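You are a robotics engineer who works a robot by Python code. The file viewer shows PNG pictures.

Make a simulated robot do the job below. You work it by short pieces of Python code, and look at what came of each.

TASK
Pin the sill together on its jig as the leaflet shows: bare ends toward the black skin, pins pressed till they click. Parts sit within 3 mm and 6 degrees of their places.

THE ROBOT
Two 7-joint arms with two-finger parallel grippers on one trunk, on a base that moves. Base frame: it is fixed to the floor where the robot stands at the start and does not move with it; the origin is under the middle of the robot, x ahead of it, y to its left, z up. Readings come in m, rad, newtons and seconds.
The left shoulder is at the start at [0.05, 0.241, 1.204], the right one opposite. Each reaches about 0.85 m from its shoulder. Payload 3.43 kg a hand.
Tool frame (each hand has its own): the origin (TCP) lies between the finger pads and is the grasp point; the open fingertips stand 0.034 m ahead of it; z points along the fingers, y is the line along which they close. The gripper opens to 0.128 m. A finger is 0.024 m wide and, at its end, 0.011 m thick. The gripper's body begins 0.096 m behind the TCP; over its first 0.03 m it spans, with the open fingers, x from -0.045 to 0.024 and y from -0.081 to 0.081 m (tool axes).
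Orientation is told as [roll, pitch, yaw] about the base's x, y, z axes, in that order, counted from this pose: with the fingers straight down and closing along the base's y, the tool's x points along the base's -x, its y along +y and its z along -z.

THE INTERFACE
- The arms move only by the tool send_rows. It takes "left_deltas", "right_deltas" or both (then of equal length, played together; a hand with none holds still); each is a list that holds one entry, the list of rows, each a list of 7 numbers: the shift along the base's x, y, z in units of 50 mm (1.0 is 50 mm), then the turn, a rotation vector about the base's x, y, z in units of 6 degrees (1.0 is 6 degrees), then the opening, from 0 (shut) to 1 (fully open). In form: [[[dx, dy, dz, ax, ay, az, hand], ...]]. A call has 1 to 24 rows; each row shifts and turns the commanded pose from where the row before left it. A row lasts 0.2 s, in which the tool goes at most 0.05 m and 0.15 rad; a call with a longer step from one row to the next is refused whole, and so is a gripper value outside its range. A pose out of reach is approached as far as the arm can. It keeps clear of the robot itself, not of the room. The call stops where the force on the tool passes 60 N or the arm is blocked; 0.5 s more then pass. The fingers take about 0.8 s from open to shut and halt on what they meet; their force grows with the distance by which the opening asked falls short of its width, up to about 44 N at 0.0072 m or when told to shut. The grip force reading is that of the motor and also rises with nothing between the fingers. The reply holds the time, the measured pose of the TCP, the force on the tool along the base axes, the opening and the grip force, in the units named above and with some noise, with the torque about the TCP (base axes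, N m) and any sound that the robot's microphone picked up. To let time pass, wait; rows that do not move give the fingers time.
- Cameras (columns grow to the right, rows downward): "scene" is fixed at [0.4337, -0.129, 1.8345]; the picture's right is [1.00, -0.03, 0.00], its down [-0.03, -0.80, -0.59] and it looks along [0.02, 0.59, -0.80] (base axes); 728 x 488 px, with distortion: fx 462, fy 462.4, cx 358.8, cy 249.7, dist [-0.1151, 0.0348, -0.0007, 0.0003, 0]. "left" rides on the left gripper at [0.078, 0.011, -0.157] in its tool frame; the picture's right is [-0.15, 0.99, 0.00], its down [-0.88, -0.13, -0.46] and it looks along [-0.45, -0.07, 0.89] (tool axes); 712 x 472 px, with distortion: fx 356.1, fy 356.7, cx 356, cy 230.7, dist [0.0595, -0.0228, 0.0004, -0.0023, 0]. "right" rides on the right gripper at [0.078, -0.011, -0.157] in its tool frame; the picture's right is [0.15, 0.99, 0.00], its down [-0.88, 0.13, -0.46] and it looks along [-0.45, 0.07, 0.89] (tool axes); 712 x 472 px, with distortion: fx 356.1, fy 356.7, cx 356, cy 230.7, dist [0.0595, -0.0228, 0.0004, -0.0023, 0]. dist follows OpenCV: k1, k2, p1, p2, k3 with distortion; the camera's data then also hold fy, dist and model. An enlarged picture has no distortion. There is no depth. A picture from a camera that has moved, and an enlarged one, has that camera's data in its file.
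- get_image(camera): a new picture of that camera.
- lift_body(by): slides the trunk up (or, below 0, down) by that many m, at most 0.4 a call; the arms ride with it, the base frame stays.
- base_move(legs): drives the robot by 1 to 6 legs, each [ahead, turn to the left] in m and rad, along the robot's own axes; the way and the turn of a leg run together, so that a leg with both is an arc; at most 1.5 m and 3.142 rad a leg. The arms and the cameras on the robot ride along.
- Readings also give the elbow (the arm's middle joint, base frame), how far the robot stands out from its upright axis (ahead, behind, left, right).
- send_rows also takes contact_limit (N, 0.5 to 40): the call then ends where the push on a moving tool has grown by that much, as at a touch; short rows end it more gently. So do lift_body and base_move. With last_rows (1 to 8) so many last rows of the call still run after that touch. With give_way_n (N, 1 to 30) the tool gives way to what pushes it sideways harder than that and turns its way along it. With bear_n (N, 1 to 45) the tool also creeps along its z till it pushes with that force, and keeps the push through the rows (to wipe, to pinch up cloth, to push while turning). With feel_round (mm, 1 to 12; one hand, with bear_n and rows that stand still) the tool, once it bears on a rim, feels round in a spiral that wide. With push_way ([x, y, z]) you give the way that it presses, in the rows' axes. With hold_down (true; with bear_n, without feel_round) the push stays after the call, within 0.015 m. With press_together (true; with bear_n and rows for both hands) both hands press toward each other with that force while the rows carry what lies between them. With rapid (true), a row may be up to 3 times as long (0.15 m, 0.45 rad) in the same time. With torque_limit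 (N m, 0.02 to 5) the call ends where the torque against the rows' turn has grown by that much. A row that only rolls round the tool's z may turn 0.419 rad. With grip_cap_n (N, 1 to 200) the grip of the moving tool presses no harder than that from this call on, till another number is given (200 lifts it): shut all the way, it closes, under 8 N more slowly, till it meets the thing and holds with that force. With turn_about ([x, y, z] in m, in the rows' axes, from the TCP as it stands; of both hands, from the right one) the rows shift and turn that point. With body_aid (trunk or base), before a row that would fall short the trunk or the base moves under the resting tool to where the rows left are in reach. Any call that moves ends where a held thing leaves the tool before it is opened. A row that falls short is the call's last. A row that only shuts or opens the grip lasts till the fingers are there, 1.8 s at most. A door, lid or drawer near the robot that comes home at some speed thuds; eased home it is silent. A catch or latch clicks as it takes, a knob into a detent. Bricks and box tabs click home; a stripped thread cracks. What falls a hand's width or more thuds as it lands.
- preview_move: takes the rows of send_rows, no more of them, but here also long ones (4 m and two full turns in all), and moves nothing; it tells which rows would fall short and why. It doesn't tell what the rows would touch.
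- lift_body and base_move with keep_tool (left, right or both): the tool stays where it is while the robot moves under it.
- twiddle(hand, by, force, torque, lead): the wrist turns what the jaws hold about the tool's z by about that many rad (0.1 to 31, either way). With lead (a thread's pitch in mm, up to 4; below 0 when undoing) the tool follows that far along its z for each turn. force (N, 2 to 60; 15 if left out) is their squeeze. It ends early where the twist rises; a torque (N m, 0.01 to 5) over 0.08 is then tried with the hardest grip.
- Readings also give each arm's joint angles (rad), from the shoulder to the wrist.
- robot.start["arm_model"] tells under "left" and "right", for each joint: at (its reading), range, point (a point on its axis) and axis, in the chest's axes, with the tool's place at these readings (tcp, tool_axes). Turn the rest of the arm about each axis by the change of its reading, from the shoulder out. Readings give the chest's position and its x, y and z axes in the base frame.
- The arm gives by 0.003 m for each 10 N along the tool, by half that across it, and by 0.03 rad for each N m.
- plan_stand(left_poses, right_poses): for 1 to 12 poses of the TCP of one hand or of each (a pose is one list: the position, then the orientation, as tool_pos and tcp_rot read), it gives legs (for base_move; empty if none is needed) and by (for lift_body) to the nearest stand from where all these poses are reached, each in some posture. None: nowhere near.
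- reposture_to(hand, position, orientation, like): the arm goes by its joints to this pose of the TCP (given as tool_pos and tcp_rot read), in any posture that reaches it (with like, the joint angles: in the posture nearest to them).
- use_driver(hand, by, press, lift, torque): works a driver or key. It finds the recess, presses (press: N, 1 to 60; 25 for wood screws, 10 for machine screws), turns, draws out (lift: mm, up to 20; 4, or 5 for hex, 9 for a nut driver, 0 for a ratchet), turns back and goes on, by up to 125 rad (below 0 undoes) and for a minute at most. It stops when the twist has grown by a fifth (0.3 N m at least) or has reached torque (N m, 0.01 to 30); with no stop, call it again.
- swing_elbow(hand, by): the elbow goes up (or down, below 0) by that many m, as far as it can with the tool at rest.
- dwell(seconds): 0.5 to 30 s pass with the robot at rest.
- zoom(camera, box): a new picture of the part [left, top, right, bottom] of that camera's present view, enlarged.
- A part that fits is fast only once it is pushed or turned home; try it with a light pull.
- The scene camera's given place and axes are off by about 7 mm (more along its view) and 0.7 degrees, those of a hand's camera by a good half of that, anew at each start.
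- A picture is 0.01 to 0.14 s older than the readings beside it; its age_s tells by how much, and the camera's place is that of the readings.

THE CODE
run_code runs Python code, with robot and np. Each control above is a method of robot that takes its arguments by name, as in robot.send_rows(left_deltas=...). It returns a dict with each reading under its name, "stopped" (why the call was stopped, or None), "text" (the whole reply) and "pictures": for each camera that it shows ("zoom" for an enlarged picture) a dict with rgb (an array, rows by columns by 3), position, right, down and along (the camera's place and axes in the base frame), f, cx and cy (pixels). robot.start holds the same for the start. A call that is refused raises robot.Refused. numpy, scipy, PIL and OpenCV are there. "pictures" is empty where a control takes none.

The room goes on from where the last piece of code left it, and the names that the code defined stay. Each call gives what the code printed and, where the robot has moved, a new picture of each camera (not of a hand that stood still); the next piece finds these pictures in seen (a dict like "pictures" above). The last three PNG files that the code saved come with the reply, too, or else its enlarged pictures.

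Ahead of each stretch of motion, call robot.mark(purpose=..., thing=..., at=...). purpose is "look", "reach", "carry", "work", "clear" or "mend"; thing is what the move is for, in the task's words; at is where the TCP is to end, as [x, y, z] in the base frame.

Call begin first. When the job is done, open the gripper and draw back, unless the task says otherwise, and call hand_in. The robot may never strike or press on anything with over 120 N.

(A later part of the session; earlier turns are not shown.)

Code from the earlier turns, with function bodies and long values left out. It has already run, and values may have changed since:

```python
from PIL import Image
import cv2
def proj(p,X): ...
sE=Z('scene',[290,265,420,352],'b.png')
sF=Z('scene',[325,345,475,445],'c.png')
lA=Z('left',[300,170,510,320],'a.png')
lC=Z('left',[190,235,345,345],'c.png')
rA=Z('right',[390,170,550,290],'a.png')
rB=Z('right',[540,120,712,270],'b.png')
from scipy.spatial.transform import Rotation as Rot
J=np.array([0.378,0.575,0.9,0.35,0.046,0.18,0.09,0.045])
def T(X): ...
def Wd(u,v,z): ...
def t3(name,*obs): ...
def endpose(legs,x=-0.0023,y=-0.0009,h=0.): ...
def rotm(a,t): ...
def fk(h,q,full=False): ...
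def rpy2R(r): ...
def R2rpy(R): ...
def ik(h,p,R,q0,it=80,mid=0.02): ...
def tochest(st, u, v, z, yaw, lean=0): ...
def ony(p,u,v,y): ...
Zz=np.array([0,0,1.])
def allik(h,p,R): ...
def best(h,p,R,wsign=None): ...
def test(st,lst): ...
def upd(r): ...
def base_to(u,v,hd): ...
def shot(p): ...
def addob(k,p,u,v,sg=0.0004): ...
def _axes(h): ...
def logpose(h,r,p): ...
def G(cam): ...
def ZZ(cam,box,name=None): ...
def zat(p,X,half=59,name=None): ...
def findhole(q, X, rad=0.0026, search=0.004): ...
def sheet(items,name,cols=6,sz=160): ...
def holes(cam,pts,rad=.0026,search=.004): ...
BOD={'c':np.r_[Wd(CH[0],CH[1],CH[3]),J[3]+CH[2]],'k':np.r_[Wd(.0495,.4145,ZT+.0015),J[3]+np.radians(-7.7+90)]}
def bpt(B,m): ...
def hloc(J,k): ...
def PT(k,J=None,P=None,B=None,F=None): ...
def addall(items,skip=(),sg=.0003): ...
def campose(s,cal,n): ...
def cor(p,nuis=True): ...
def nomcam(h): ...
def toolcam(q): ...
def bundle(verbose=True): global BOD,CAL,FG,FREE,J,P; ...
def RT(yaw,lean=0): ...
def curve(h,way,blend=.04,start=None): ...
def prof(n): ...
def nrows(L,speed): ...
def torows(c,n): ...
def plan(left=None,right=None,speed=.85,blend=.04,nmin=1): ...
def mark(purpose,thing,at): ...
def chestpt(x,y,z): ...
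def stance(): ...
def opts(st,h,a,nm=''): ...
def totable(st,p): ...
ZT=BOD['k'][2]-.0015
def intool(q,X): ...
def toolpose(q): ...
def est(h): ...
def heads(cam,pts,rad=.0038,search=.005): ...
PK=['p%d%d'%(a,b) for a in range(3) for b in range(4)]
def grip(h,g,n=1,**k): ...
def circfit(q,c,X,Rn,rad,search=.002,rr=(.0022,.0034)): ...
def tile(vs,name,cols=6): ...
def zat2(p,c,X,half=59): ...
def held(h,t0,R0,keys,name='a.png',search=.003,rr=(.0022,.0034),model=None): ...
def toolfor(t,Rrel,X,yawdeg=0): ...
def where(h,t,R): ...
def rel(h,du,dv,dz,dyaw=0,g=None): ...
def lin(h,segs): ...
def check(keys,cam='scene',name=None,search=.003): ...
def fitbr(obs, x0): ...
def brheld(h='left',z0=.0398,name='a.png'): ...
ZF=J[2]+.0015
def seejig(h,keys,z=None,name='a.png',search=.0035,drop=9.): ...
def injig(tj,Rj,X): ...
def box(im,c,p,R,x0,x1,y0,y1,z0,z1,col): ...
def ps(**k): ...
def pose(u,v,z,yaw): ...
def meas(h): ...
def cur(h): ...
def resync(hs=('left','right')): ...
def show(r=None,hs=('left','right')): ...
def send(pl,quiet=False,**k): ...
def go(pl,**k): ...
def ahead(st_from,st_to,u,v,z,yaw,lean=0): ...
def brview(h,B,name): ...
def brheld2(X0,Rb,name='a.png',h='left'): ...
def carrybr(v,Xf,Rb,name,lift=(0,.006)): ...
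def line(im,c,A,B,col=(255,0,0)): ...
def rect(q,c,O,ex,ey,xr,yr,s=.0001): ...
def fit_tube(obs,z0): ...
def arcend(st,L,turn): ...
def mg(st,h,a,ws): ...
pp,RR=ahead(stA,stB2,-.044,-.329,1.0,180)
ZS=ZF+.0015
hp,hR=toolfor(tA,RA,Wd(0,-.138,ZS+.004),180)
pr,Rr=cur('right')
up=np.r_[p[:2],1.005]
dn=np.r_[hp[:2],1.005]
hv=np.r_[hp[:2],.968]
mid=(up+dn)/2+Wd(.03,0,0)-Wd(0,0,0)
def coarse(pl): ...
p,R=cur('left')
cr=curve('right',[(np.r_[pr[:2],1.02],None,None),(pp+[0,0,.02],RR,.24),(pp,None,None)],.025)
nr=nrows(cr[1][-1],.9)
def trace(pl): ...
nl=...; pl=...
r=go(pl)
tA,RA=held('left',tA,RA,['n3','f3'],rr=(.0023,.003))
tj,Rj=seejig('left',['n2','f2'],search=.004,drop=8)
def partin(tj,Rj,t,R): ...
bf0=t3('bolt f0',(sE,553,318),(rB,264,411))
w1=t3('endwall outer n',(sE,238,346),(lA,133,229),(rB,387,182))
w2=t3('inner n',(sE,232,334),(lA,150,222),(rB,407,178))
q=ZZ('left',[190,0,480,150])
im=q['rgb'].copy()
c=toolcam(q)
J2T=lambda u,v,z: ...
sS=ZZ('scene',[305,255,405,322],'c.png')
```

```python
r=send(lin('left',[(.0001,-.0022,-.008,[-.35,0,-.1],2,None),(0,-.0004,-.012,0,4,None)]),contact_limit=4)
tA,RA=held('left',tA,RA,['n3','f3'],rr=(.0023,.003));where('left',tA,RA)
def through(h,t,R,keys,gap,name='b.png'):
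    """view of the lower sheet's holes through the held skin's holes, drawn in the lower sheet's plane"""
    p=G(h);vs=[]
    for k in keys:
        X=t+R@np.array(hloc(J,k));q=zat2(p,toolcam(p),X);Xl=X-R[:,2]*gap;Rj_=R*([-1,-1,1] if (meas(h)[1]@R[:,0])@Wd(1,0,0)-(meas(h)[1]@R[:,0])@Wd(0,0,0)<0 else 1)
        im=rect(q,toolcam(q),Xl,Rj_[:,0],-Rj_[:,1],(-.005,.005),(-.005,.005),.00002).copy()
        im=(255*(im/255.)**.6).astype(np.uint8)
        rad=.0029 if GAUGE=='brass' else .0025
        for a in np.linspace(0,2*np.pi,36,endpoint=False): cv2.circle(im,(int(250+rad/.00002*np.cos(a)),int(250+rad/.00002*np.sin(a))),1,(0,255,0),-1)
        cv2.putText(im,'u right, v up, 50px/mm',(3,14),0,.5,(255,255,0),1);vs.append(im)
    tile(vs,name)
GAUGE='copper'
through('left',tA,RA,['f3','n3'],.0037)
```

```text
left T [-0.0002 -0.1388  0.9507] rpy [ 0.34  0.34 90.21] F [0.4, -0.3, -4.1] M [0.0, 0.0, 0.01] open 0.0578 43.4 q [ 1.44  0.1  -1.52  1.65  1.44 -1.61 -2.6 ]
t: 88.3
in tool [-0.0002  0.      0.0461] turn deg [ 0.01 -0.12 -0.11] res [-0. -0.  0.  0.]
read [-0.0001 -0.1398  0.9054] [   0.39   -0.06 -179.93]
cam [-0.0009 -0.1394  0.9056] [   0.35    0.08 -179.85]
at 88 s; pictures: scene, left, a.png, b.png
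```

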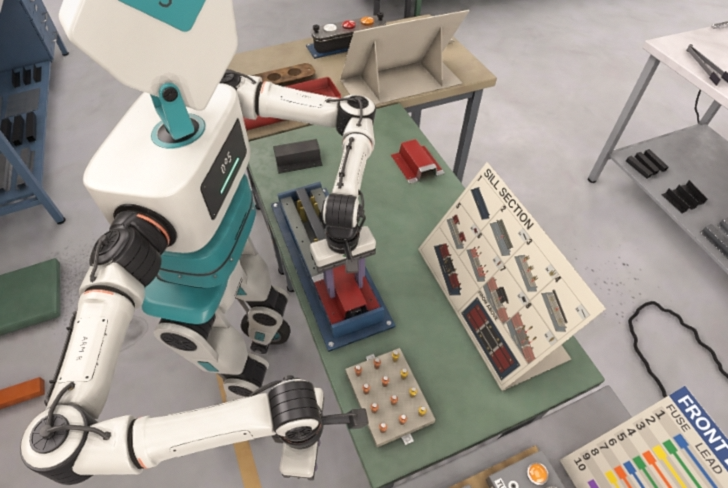

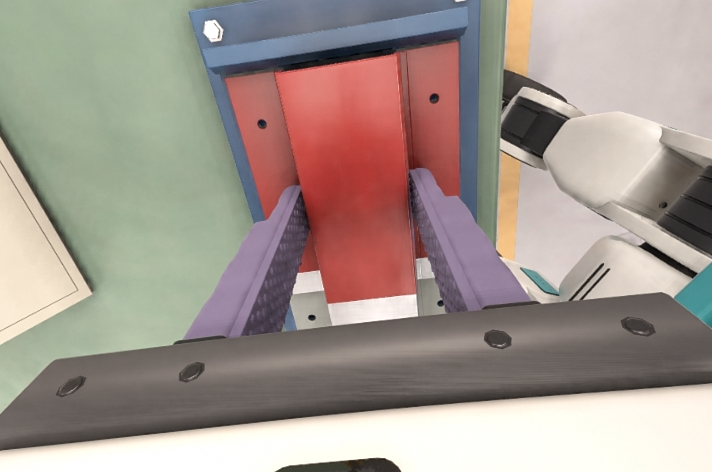

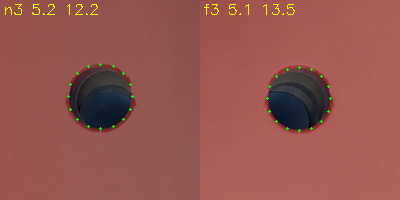

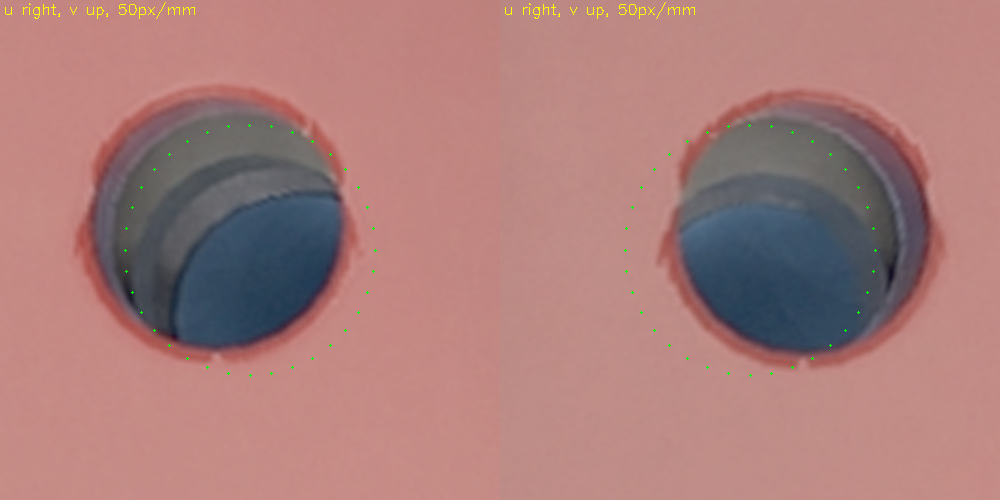

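```python
r=send(lin('left',[(.00015,-.0009,-.0005,[-.2,0,-.17],1,None),(0,0,-.0045,0,3,None)]),contact_limit=4)
tA,RA=held('left',tA,RA,['n3','f3'],rr=(.0023,.003));where('left',tA,RA)
through('left',tA,RA,['f3','n3'],.0015)
```

```text
STOPPED: stopped in row 4 (left hand): the force on the tool changed by as much as was asked; the commanded pose now lies on the row's line, as far along as the tool got
left T [-0.0006 -0.1405  0.9501] rpy [ 0.11  0.29 89.86] F [-0.1, 0.2, -2.5] M [0.07, 0.16, -0.04] open 0.0578 43.7 q [ 1.44  0.09 -1.52  1.64  1.44 -1.61 -2.61]
t: 89.7
in tool [-0.0001 -0.      0.0459] turn deg [0.   0.14 0.  ] res [ 0. -0. -0.  0.]
read [-0.0007 -0.1406  0.9042] [  0.36   0.1  179.82]
cam [-0.001  -0.1394  0.9034] [  0.32   0.09 179.76]
at 90 s; pictures: scene, a.png, b.png
```

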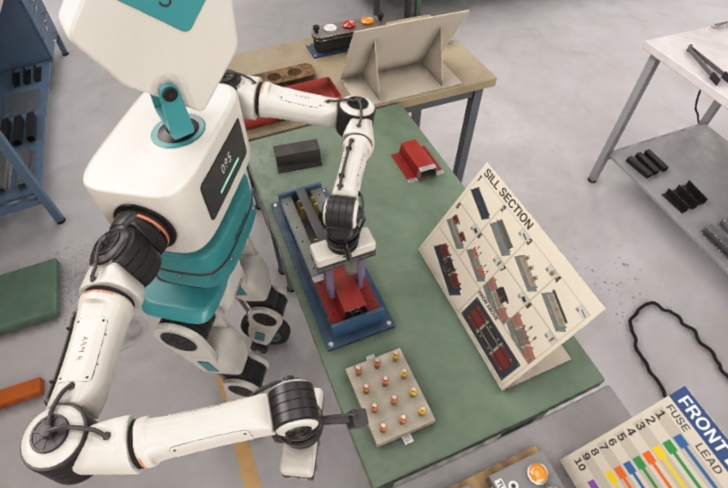

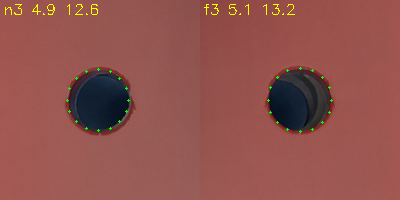

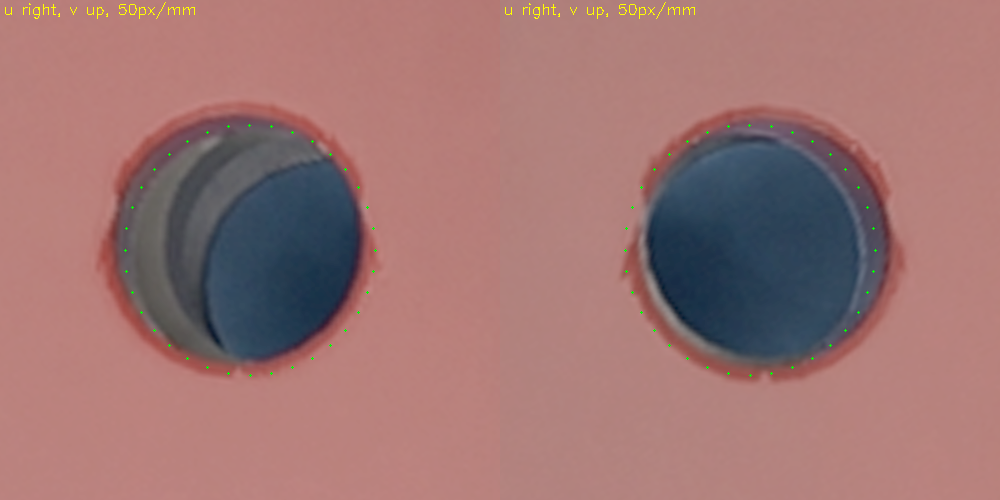

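```python
r=send(lin('left',[(.0008,0,0,0,2,None)]))
tA,RA=held('left',tA,RA,['n3','f3'],rr=(.0023,.003));where('left',tA,RA)
through('left',tA,RA,['f3','n3'],.0015)
tj,Rj=seejig('left',['n2','f2'],search=.004,drop=8);partin(tj,Rj,tA,RA);
```

```text
left T [ 0.0013 -0.1409  0.9496] rpy [ 0.23  0.69 89.98] F [-1.0, -0.5, -3.0] M [0.07, -0.02, 0.02] open 0.0578 43.9 q [ 1.44  0.1  -1.52  1.65  1.44 -1.61 -2.61]
t: 90.4
in tool [-0.0001 -0.0001  0.046 ] turn deg [-0.02 -0.1   0.08] res [-0.  0.  0. -0.]
read [ 0.0005 -0.1409  0.9039] [  0.4    0.05 179.77]
cam [-0.0005 -0.14    0.9038] [  0.62   0.03 179.81]
jig seen off (tool axes) mm [-0.9  1.   0.3] deg [-0.01  0.   -0.02] res [ 0.1 -0.  -0.2  0. ]
part in jig [ 0.0005 -0.1409  0.0027] [  0.62   0.04 179.79]
at 90 s; pictures: scene, b.png, a.png
```

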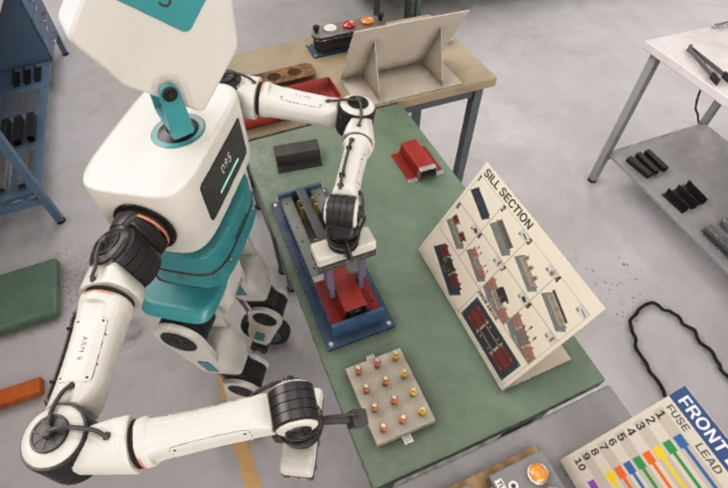

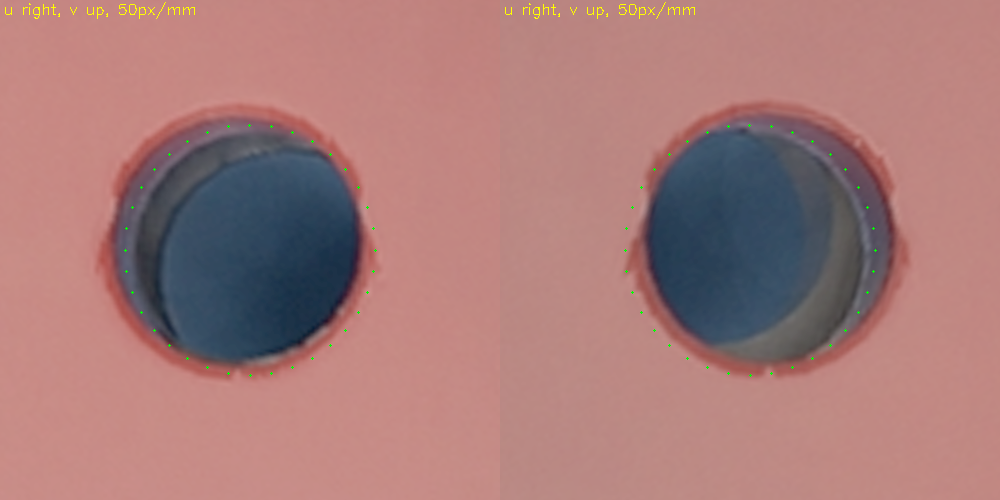

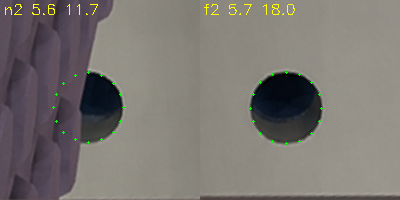

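```python
mark('clear','the first red skin',cur('left')[0]+[0,0,.05])
grip('left',.62,2,quiet=True)
through('left',tA,RA,['f3','n3'],.0015,'c.png')
rb=BOD['rb'];Rrb=RT(-90+np.degrees(rb[3]-J[3]));grb=np.r_[rb[:2],ZT+.0015+.046]
p,R=cur('left');mark('reach','the second red skin',grb)
mid=(p+grb)/2;mid[2]=1.005
for sp in(.9,.95,.98):
    pl=plan(left=[(np.r_[p[:2],.99],None,None),(mid,RT(-180),.66),(grb+[0,0,.05],Rrb,None)],blend=.02,speed=sp)
    if len(pl['left_deltas'][0])<=24: break
print(trace(pl).round(3)[[0,1,2,3,4,-3,-2,-1]],len(pl['left_deltas'][0]))
```

```text
[[  0.     -0.141   0.965  89.929]
 [  0.007  -0.134   0.99   92.89 ]
 [  0.024  -0.117   0.992 101.124]
 [  0.042  -0.099   0.993 109.359]
 [  0.06   -0.082   0.995 117.593]
 [  0.374   0.231   0.951 -95.731]
 [  0.383   0.24    0.948 -91.614]
 [  0.386   0.243   0.947 -90.07 ]] 25
at 91 s; pictures: scene, left, c.png
```

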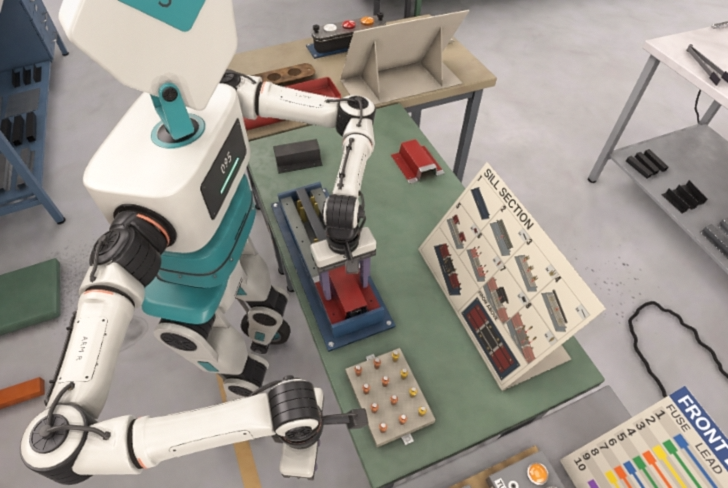

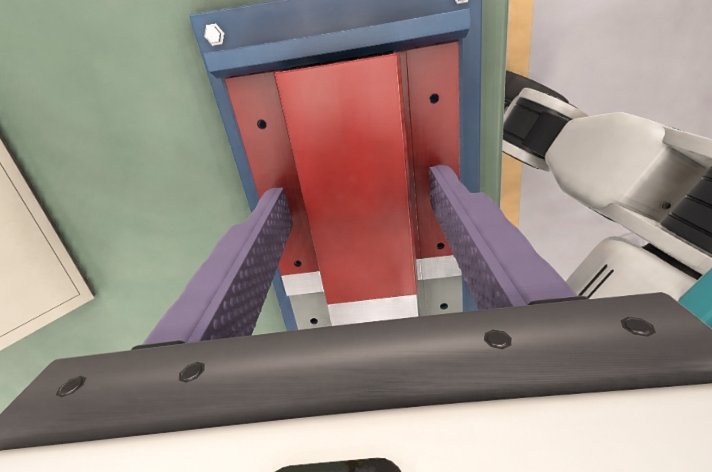

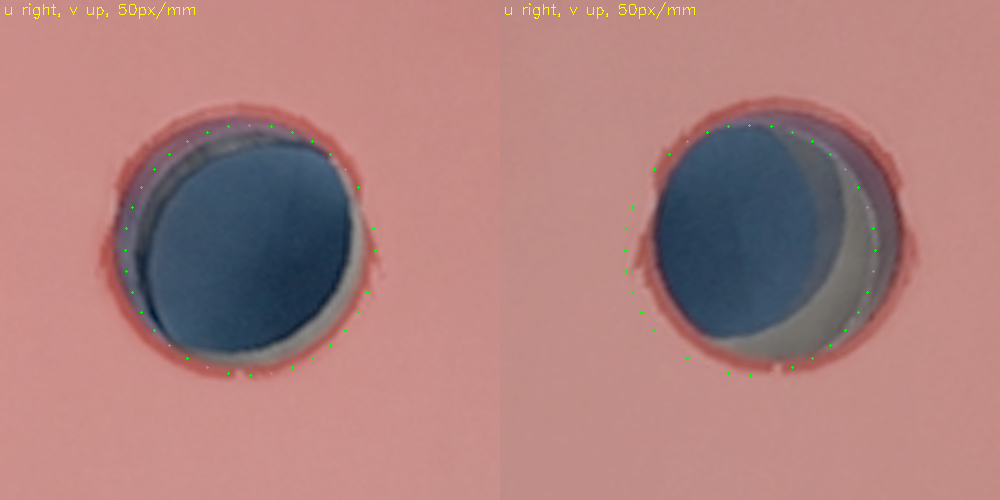

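```python
def prof(n):
    w=np.minimum(1,np.minimum((np.arange(n)+.9)/2.2,(n-np.arange(n)-.3)/2.6));return np.r_[0,np.cumsum(w)]/w.sum()
for sp in(.9,.95,.98):
    pl=plan(left=[(np.r_[p[:2],.99],None,None),(mid,RT(-180),.66),(grb+[0,0,.05],Rrb,None)],blend=.02,speed=sp)
    if len(pl['left_deltas'][0])<=24: break
print(len(pl['left_deltas'][0]),sp);assert len(pl['left_deltas'][0])<=24
r=go(pl)
tp,tR=toolpose(G('left'));tB,RB=held('left',tR.T@(rb[:3]-tp),tR.T@rotm(Zz,rb[3]),['n2','f2','n3','f3'],rr=(.0023,.003),search=.004)
print(T(tp+tR@tB),np.degrees(R2rpy(RB.T)))
ZZ('scene',[305,255,405,322],'c.png');
```

```text
24 0.98
left T [0.3873 0.2435 0.9472] rpy [  0.11   0.11 -90.05] F [-0.4, -1.5, 0.0] M [0.02, -0.01, -0.04] open 0.0839 0.1 q [ 1.37  1.09 -1.36  1.25  1.47 -1.57 -0.86]
t: 96.6
in tool [-0.0014 -0.0004  0.0952] turn deg [0.1  0.1  0.07] res [-0. -0.  0.  0.  0. -0. -0.  0.]
[0.386  0.2424 0.8526] [  0.1973   0.0523 -89.9895]
at 97 s; pictures: scene, left, a.png, c.png
```

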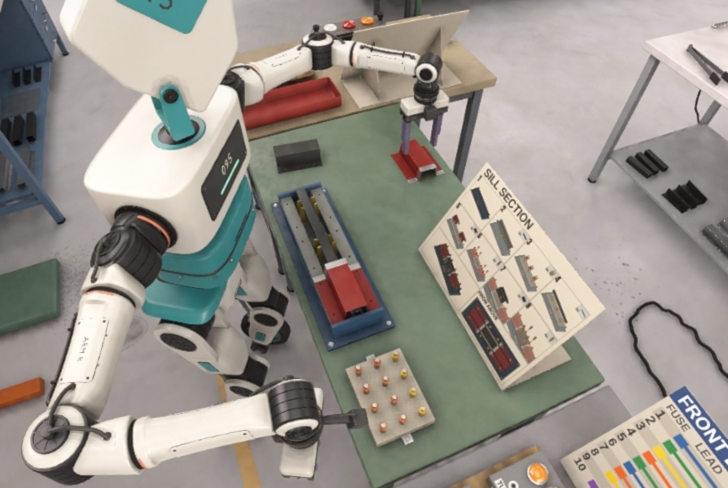

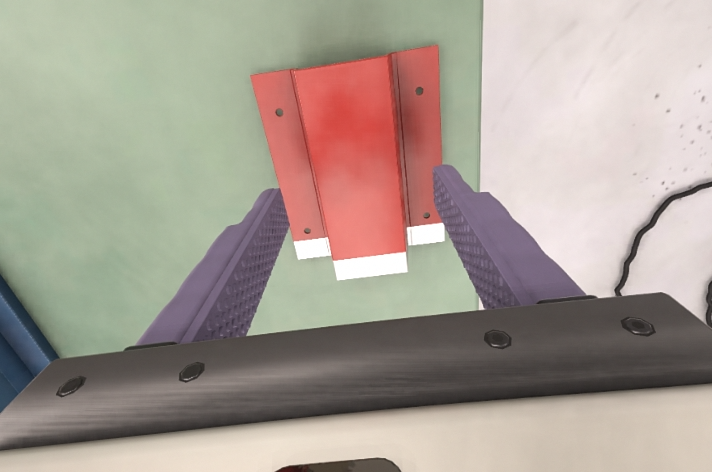

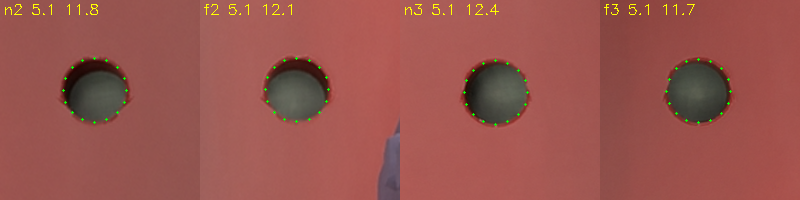

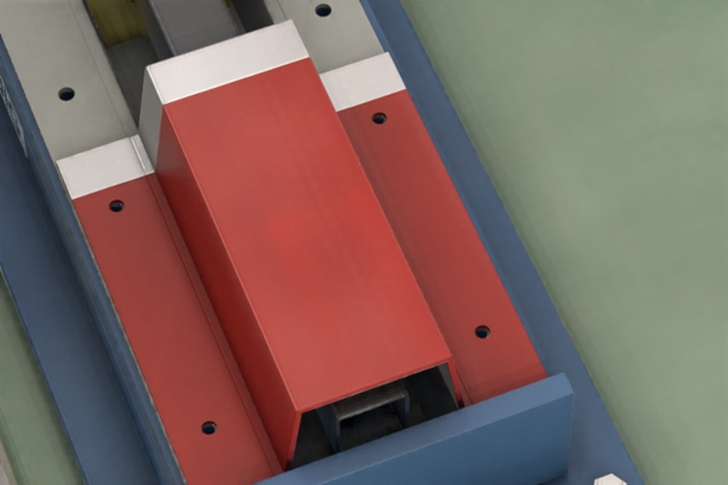

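```python
p,R=cur('left');gl=p+R@(tB-[0,0,.046])
r=go(plan(left=[(gl,None,None)],speed=.45))
tB,RB=held('left',np.array([0,0,.046]),RB,['n2','f2','n3','f3'],rr=(.0023,.003))
assert np.linalg.norm(tB-[0,0,.046])<.003
grip('left',.37)
tB,RB=held('left',tB*[1,0,1],RB,['n3','f3'],rr=(.0023,.003))
p,R=cur('left');mark('carry','the second red skin',toolfor(tB,RB,Wd(0,.14,ZS),0)[0])
r=go(plan(left=[(np.r_[p[:2],.97],None,None),(Wd(.125,.17,1.005),None,None)],blend=.035,speed=.8))
```

```text
left T [0.3854 0.2417 0.8997] rpy [  0.17   0.17 -90.16] F [0.7, -0.3, 0.7] M [0.04, -0.01, -0.01] open 0.0839 0.0 q [ 1.28  1.07 -1.35  1.23  1.44 -1.49 -0.86]
t: 97.9
in tool [ 0.0003 -0.0001  0.0464] turn deg [-0.01 -0.13 -0.08] res [ 0.4  0.1 -0.2  0.1 -0.1 -0.2  0.   0. ]
left T [0.3853 0.2417 0.8996] rpy [  0.17   0.17 -90.16] F [0.0, -0.3, 0.1] M [0.03, -0.01, -0.04] open 0.0575 44.2 q [ 1.28  1.07 -1.35  1.23  1.44 -1.49 -0.86]
t: 98.6
in tool [ 0.0003 -0.0001  0.0462] turn deg [0.   0.08 0.  ] res [ 0. -0. -0. -0.]
left T [0.1252 0.1708 1.0047] rpy [  0.17   0.17 -90.16] F [0.1, -0.1, -4.5] M [0.04, 0.02, 0.0] open 0.0575 44.1 q [ 1.35  1.25 -1.21  2.32  1.62 -1.74  0.05]
t: 101.2
at 101 s; pictures: scene, left, a.png
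```

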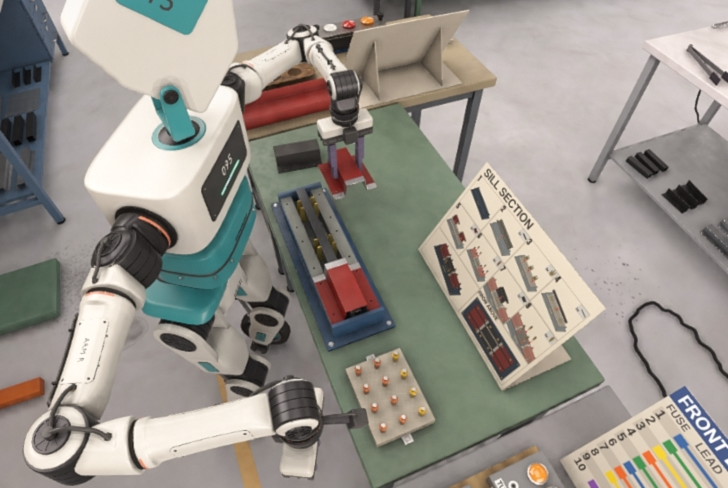

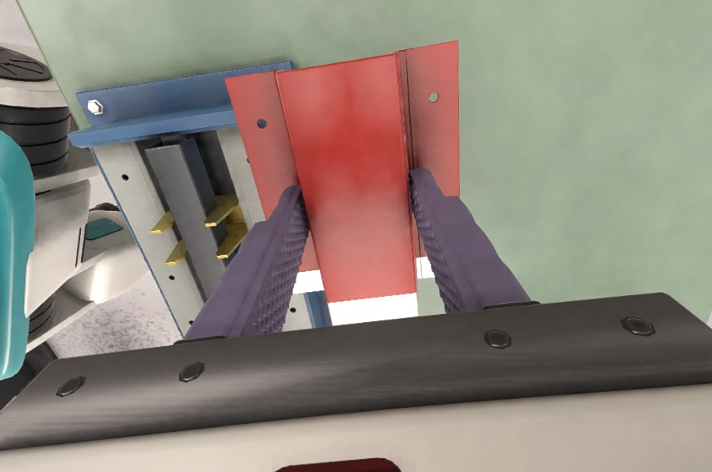

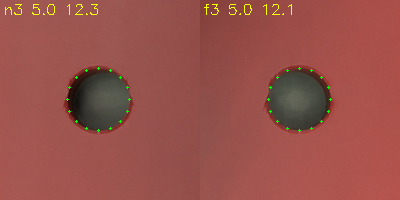

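```python
r=upd(robot.base_move(legs=[[-.11,float(np.radians(27))]],keep_tool='left'));resync();show();print(stance())
assert not r['stopped']
hp,hR=toolfor(tB,RB,Wd(0,.138,ZS+.019),0);p,R=cur('left')
r=go(plan(left=[(np.r_[hp[:2],1.0],hR,None),(hp,None,None)],blend=.015,speed=.6))
logpose('left',r,G('left'));logpose('right',r,G('right'))
tB,RB=held('left',tB,RB,['n3','f3'],rr=(.0023,.003),name='b.png');where('left',tB,RB)
tj,Rj=seejig('left',['n3','f3'],search=.004,drop=8);o,e=partin(tj,Rj,tB,RB)
```

```text
left T [0.1262 0.1676 1.004 ] rpy [  0.29   0.17 -90.28] F [-0.5, 0.0, -4.6] M [-0.04, 0.02, 0.01] open 0.0575 44.2 q [ 1.46  0.3  -1.32  1.34  1.41 -1.76 -0.47]
right T [-0.0438 -0.3296  0.9988] rpy [  0.23  -0.17 180.  ] F [-0.2, 0.1, 0.2] M [0.0, 0.0, 0.02] open 0.0315 0.0 q [ 1.88  1.4  -1.85  1.83 -1.52  1.58  0.34]
t: 105.8
(np.float64(-0.40317194046827604), np.float64(0.14256657882853646), np.float64(-5.390791675941239), np.float64(1.2143))
left T [-0.0005  0.1394  0.9666] rpy [  0.29   0.17 -90.16] F [0.1, -0.1, -4.0] M [-0.04, 0.03, 0.01] open 0.0575 43.6 q [ 1.41  0.34 -1.41  1.81  1.44 -1.71 -0.03]
t: 107.8
in tool [ 0.0001 -0.0001  0.0463] turn deg [-0.01 -0.02  0.06] res [-0.  0.  0. -0.]
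read [-0.0002  0.1384  0.9213] [ 0.   -0.04 -0.09]
cam [-0.0001  0.1391  0.9217] [ 0.04 -0.02 -0.11]
jig seen off (tool axes) mm [-0.5  0.3 -0.6] deg [-0.02 -0.02  0.04] res [ 0.1  0.1 -0.1 -0.1]
part in jig [-0.0004  0.1396  0.0196] [ 0.06 -0.   -0.07]
at 108 s; pictures: scene, right, left, b.png, a.png
```

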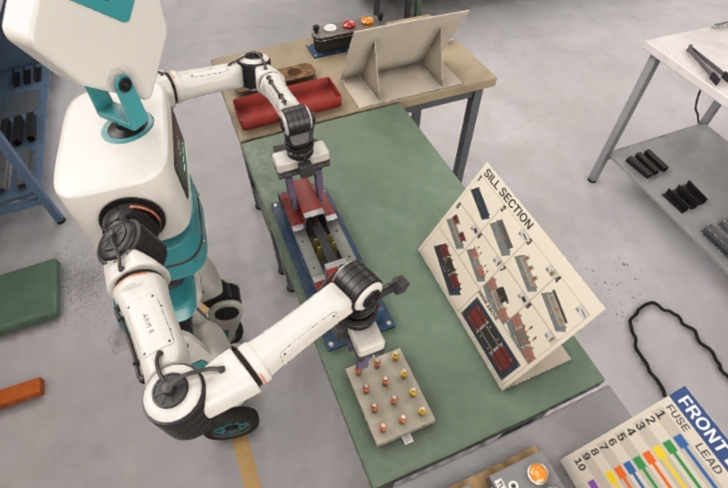

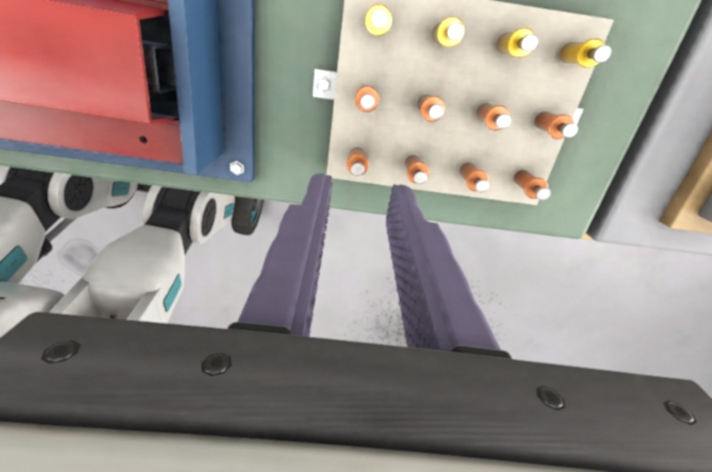

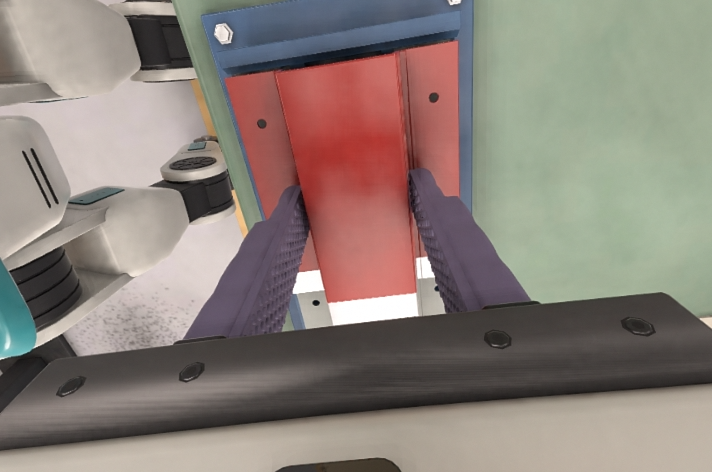

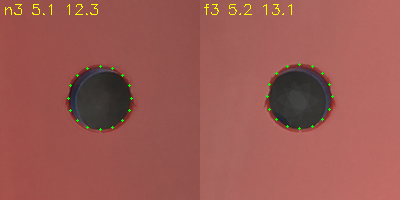

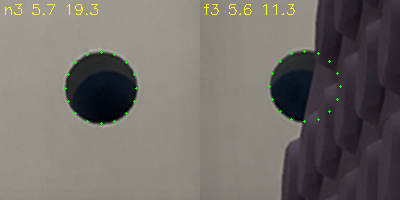

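```python
r=send(lin('left',[(.0002,-.0004,-.006,.07,2,None),(0,0,-.0105,0,3,None)]),contact_limit=4)
tB,RB=held('left',tB,RB,['n3','f3'],rr=(.0023,.003));where('left',tB,RB)
tj,Rj=seejig('left',['n3','f3'],search=.004,drop=8);o,e=partin(tj,Rj,tB,RB)
through('left',tB,RB,['n3','f3'],o[2])
```

```text
left T [0.0011 0.138  0.9516] rpy [  0.29   0.17 -90.16] F [1.4, 0.0, -3.3] M [-0.01, -0.02, 0.03] open 0.0575 44.2 q [ 1.39  0.34 -1.43  1.81  1.41 -1.69 -0.04]
t: 109.1
in tool [ 0.0001 -0.0001  0.0462] turn deg [ 0.    0.02 -0.01] res [ 0. -0. -0.  0.]
read [0.0005 0.1381 0.905 ] [ 0.04 -0.06 -0.06]
cam [0.0012 0.1395 0.9031] [ 0.18 -0.12 -0.12]
jig seen off (tool axes) mm [0.6 1.1 1.8] deg [-0.04  0.03  0.07] res [-0.2  0.3  0.2 -0.2]
part in jig [0.0001 0.1389 0.0035] [ 0.15 -0.08 -0.05]
at 109 s; pictures: scene, left, a.png, b.png
```

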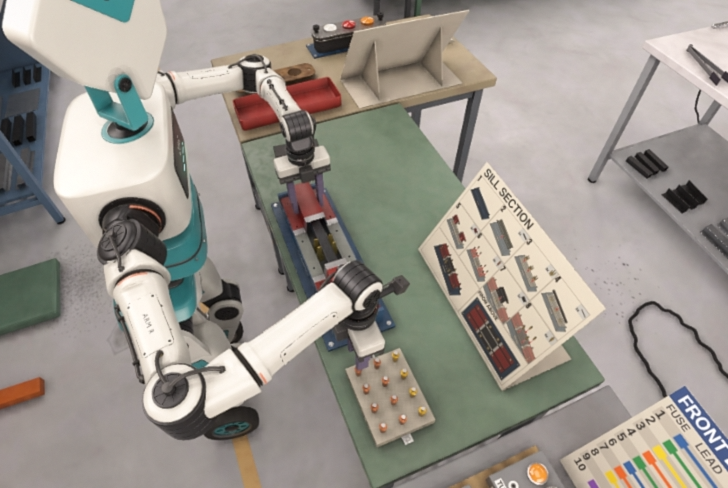

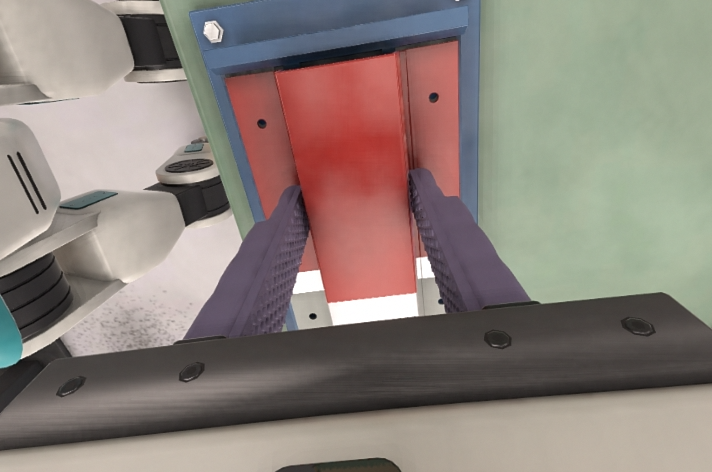

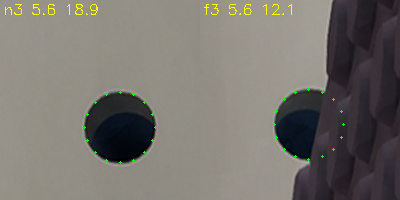

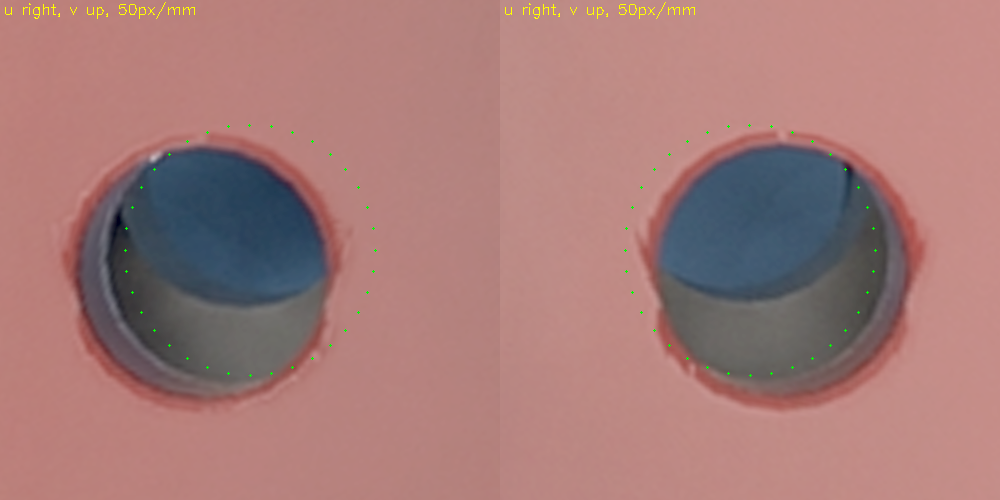

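```python
r=send(lin('left',[(-.0001,.001,-.0003,[-.1,0,0],1,None),(0,0,-.0037,0,3,None)]),contact_limit=4)
tB,RB=held('left',tB,RB,['n3','f3'],rr=(.0023,.003));where('left',tB,RB)
tj,Rj=seejig('left',['n3','f3'],search=.004,drop=8);o,e=partin(tj,Rj,tB,RB)
through('left',tB,RB,['n3','f3'],max(o[2],.0015))
```

```text
STOPPED: stopped in row 4 (left hand): the force on the tool changed by as much as was asked; the commanded pose now lies on the row's line, as far along as the tool got
left T [-0.0011  0.1397  0.9509] rpy [  0.17   0.17 -90.16] F [-0.2, -0.1, -3.3] M [0.08, 0.08, -0.03] open 0.0575 43.5 q [ 1.38  0.35 -1.43  1.81  1.41 -1.69 -0.04]
t: 110.5
in tool [ 0.0001 -0.0001  0.0463] turn deg [-0.   -0.04  0.01] res [-0.  0.  0. -0.]
read [-0.0011  0.1399  0.9046] [ 0.03  0.01 -0.16]
cam [-0.0019  0.1405  0.9026] [ 0.03 -0.01 -0.24]
jig seen off (tool axes) mm [ 0.8 -1.1  0.5] deg [-0.03  0.02  0.12] res [-0.   0.3  0.1 -0.2]
part in jig [-0.0008  0.1397  0.0018] [ 0.01  0.02 -0.12]
at 110 s; pictures: scene, a.png, b.png
```

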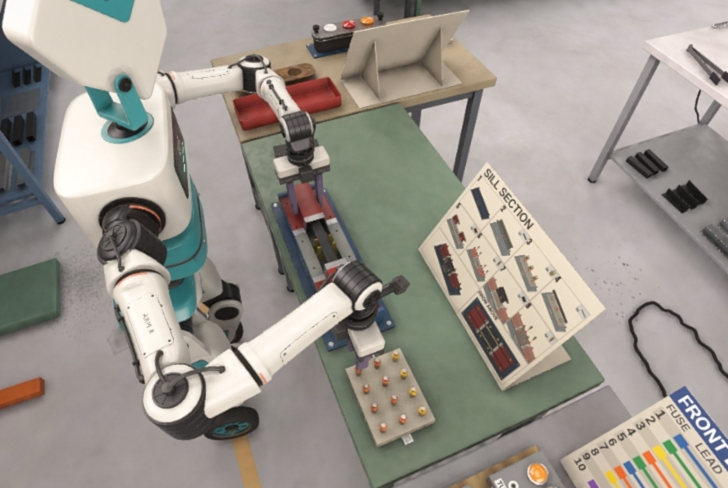

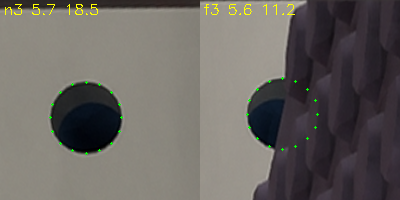

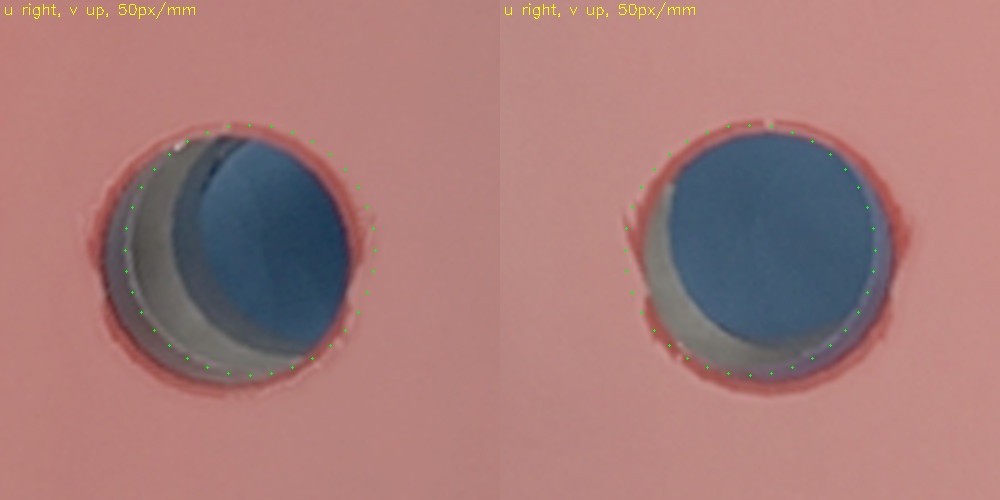

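```python
r=send(lin('left',[(.0006,.0001,0,0,2,None)]))
tB,RB=held('left',tB,RB,['n3','f3'],rr=(.0023,.003))
tj,Rj=seejig('left',['n3','f3'],search=.004,drop=8);o,e=partin(tj,Rj,tB,RB)
through('left',tB,RB,['n3','f3'],max(o[2],.0015))
hr=heads('right',{k:PT(k) for k in PK});sheet(hr,'c.png')
```

```text
left T [0.001  0.1392 0.9514] rpy [  0.17   0.17 -90.16] F [-0.9, 0.3, -2.4] M [-0.16, 0.11, -0.02] open 0.0575 43.7 q [ 1.38  0.34 -1.43  1.81  1.41 -1.69 -0.04]
t: 111.0
in tool [ 0.0001 -0.0001  0.0463] turn deg [0.   0.02 0.  ] res [ 0. -0. -0.  0.]
jig seen off (tool axes) mm [ 1.5 -0.3 -1.4] deg [-0.01 -0.02  0.03] res [ 0.4  0.  -0.4 -0. ]
part in jig [-0.      0.1396  0.0024] [ 0.21 -0.02 -0.03]
at 111 s; pictures: scene, a.png, b.png, c.png
```

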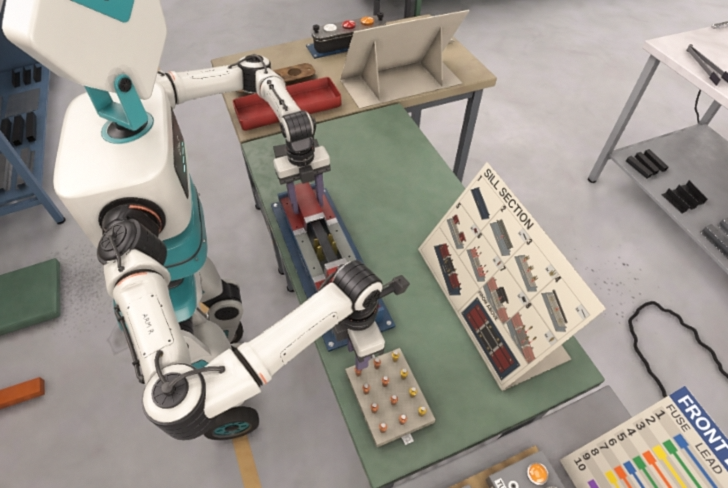

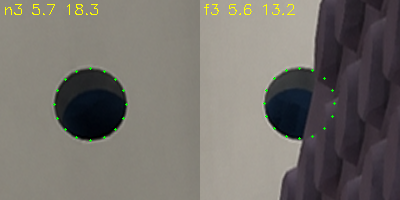

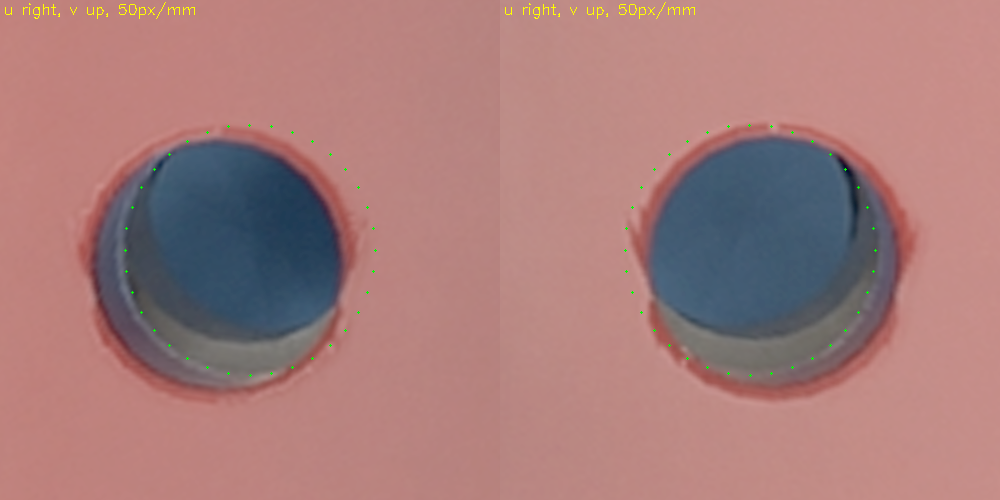

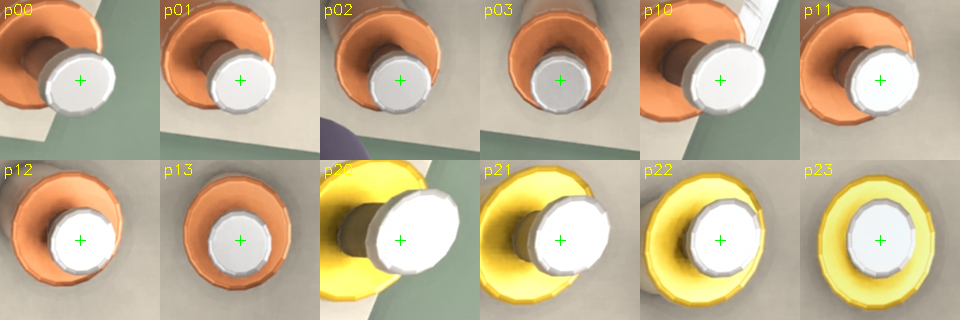

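```python
addall([x for x in hr if x[0] not in('p20','p21','p22')],sg=.0008)
hh=check(['n0'],'right')
bundle()
q=ZZ('right',[520,90,620,160]);im=cv2.resize(q['rgb'],None,fx=2,fy=2,interpolation=cv2.INTER_CUBIC)
def ring(im,c,X,R,rad,col=(0,255,0),k=2,n=24):
    for a in np.linspace(0,2*np.pi,n,endpoint=False):
        u,v=(proj(c,X+rad*(np.cos(a)*R[:,0]+np.sin(a)*R[:,1]))[0]+.5)*k-.5;cv2.circle(im,(int(round(u)),int(round(v))),1,col,-1)
X=PT('p10')
for dz,rad in[(0,.004),(-.0105,.0075),(-.0135,.0075),(-.0385,.006)]: ring(im,cor(q),X+[0,0,dz],np.eye(3),rad)
Image.fromarray(im).save('a.png')
im=cv2.resize(lC['rgb'],None,fx=2,fy=2,interpolation=cv2.INTER_CUBIC)
for k in('p03','p13','p02'):
    for dz,rad in[(0,.004),(-.0105,.0075),(-.0135,.0075),(-.0385,.006)]: ring(im,cor(lC),PT(k)+[0,0,dz],np.eye(3),rad)
Image.fromarray(im[200:700,400:1100]).resize((1400,1000)).save('b.png')
t3('block top corner',(sF,106,113),(lC,419,73),(rA,599,36))
lf=Image.open('leaf.png');Image.fromarray(np.hstack([np.array(lf.crop(b).resize((500,750),Image.LANCZOS)) for b in[(725,478,777,556),(1500,478,1552,556)]])).save('c.png')
```

```text
n0 off mm [-0.2  1. ] 5.0 13.8
J [0.3821 0.5782 0.8986 0.3478 0.0471 0.1852 0.0951 0.0451] [0.0003 0.0003 0.0012 0.0007]
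P [0.5167 0.2065 0.9108 0.3478 0.0439 0.044 ] [0.0004 0.0003 0.0012 0.001 ]
scene [ 0.0091 -0.0003 -0.0028  0.0083 -0.0006  0.0046] [0.0014 0.0014 0.0015 0.001  0.0011 0.001 ]
left [-0.0005  0.0021  0.0039  0.0026 -0.0044 -0.0043] [0.0003 0.0005 0.0013 0.001  0.001  0.001 ]
right [-0.0023  0.      0.0087  0.002   0.0013  0.0058] [0.0003 0.0005 0.0012 0.0012 0.0011 0.001 ]
FG [0.0118 0.0647 0.0336] [-0.8 -0.2 -0.4 -0.3  0.4  0.   0.3  0.3  0.5  0.   0.4 -1.  -0.3 -0.3 -0.7  0.9]
c [0.2278 0.321  0.8756] -0.01
k [0.0495 0.4167 0.8502] 81.98
ra [0.3841 0.4213 0.8506] -3.09
rb [0.3863 0.243  0.8507] -0.08
rms 0.65 bad []
nuis rms [0.0005 0.0003 0.0002 0.0009 0.0003 0.0006] cost 42.9
block top corner [-0.0656 -0.3075  0.8724] [array([-0.3, -1.1]), array([0. , 0.4]), array([-1.6, -0.3])]
at 111 s; pictures: a.png, b.png, c.png
```

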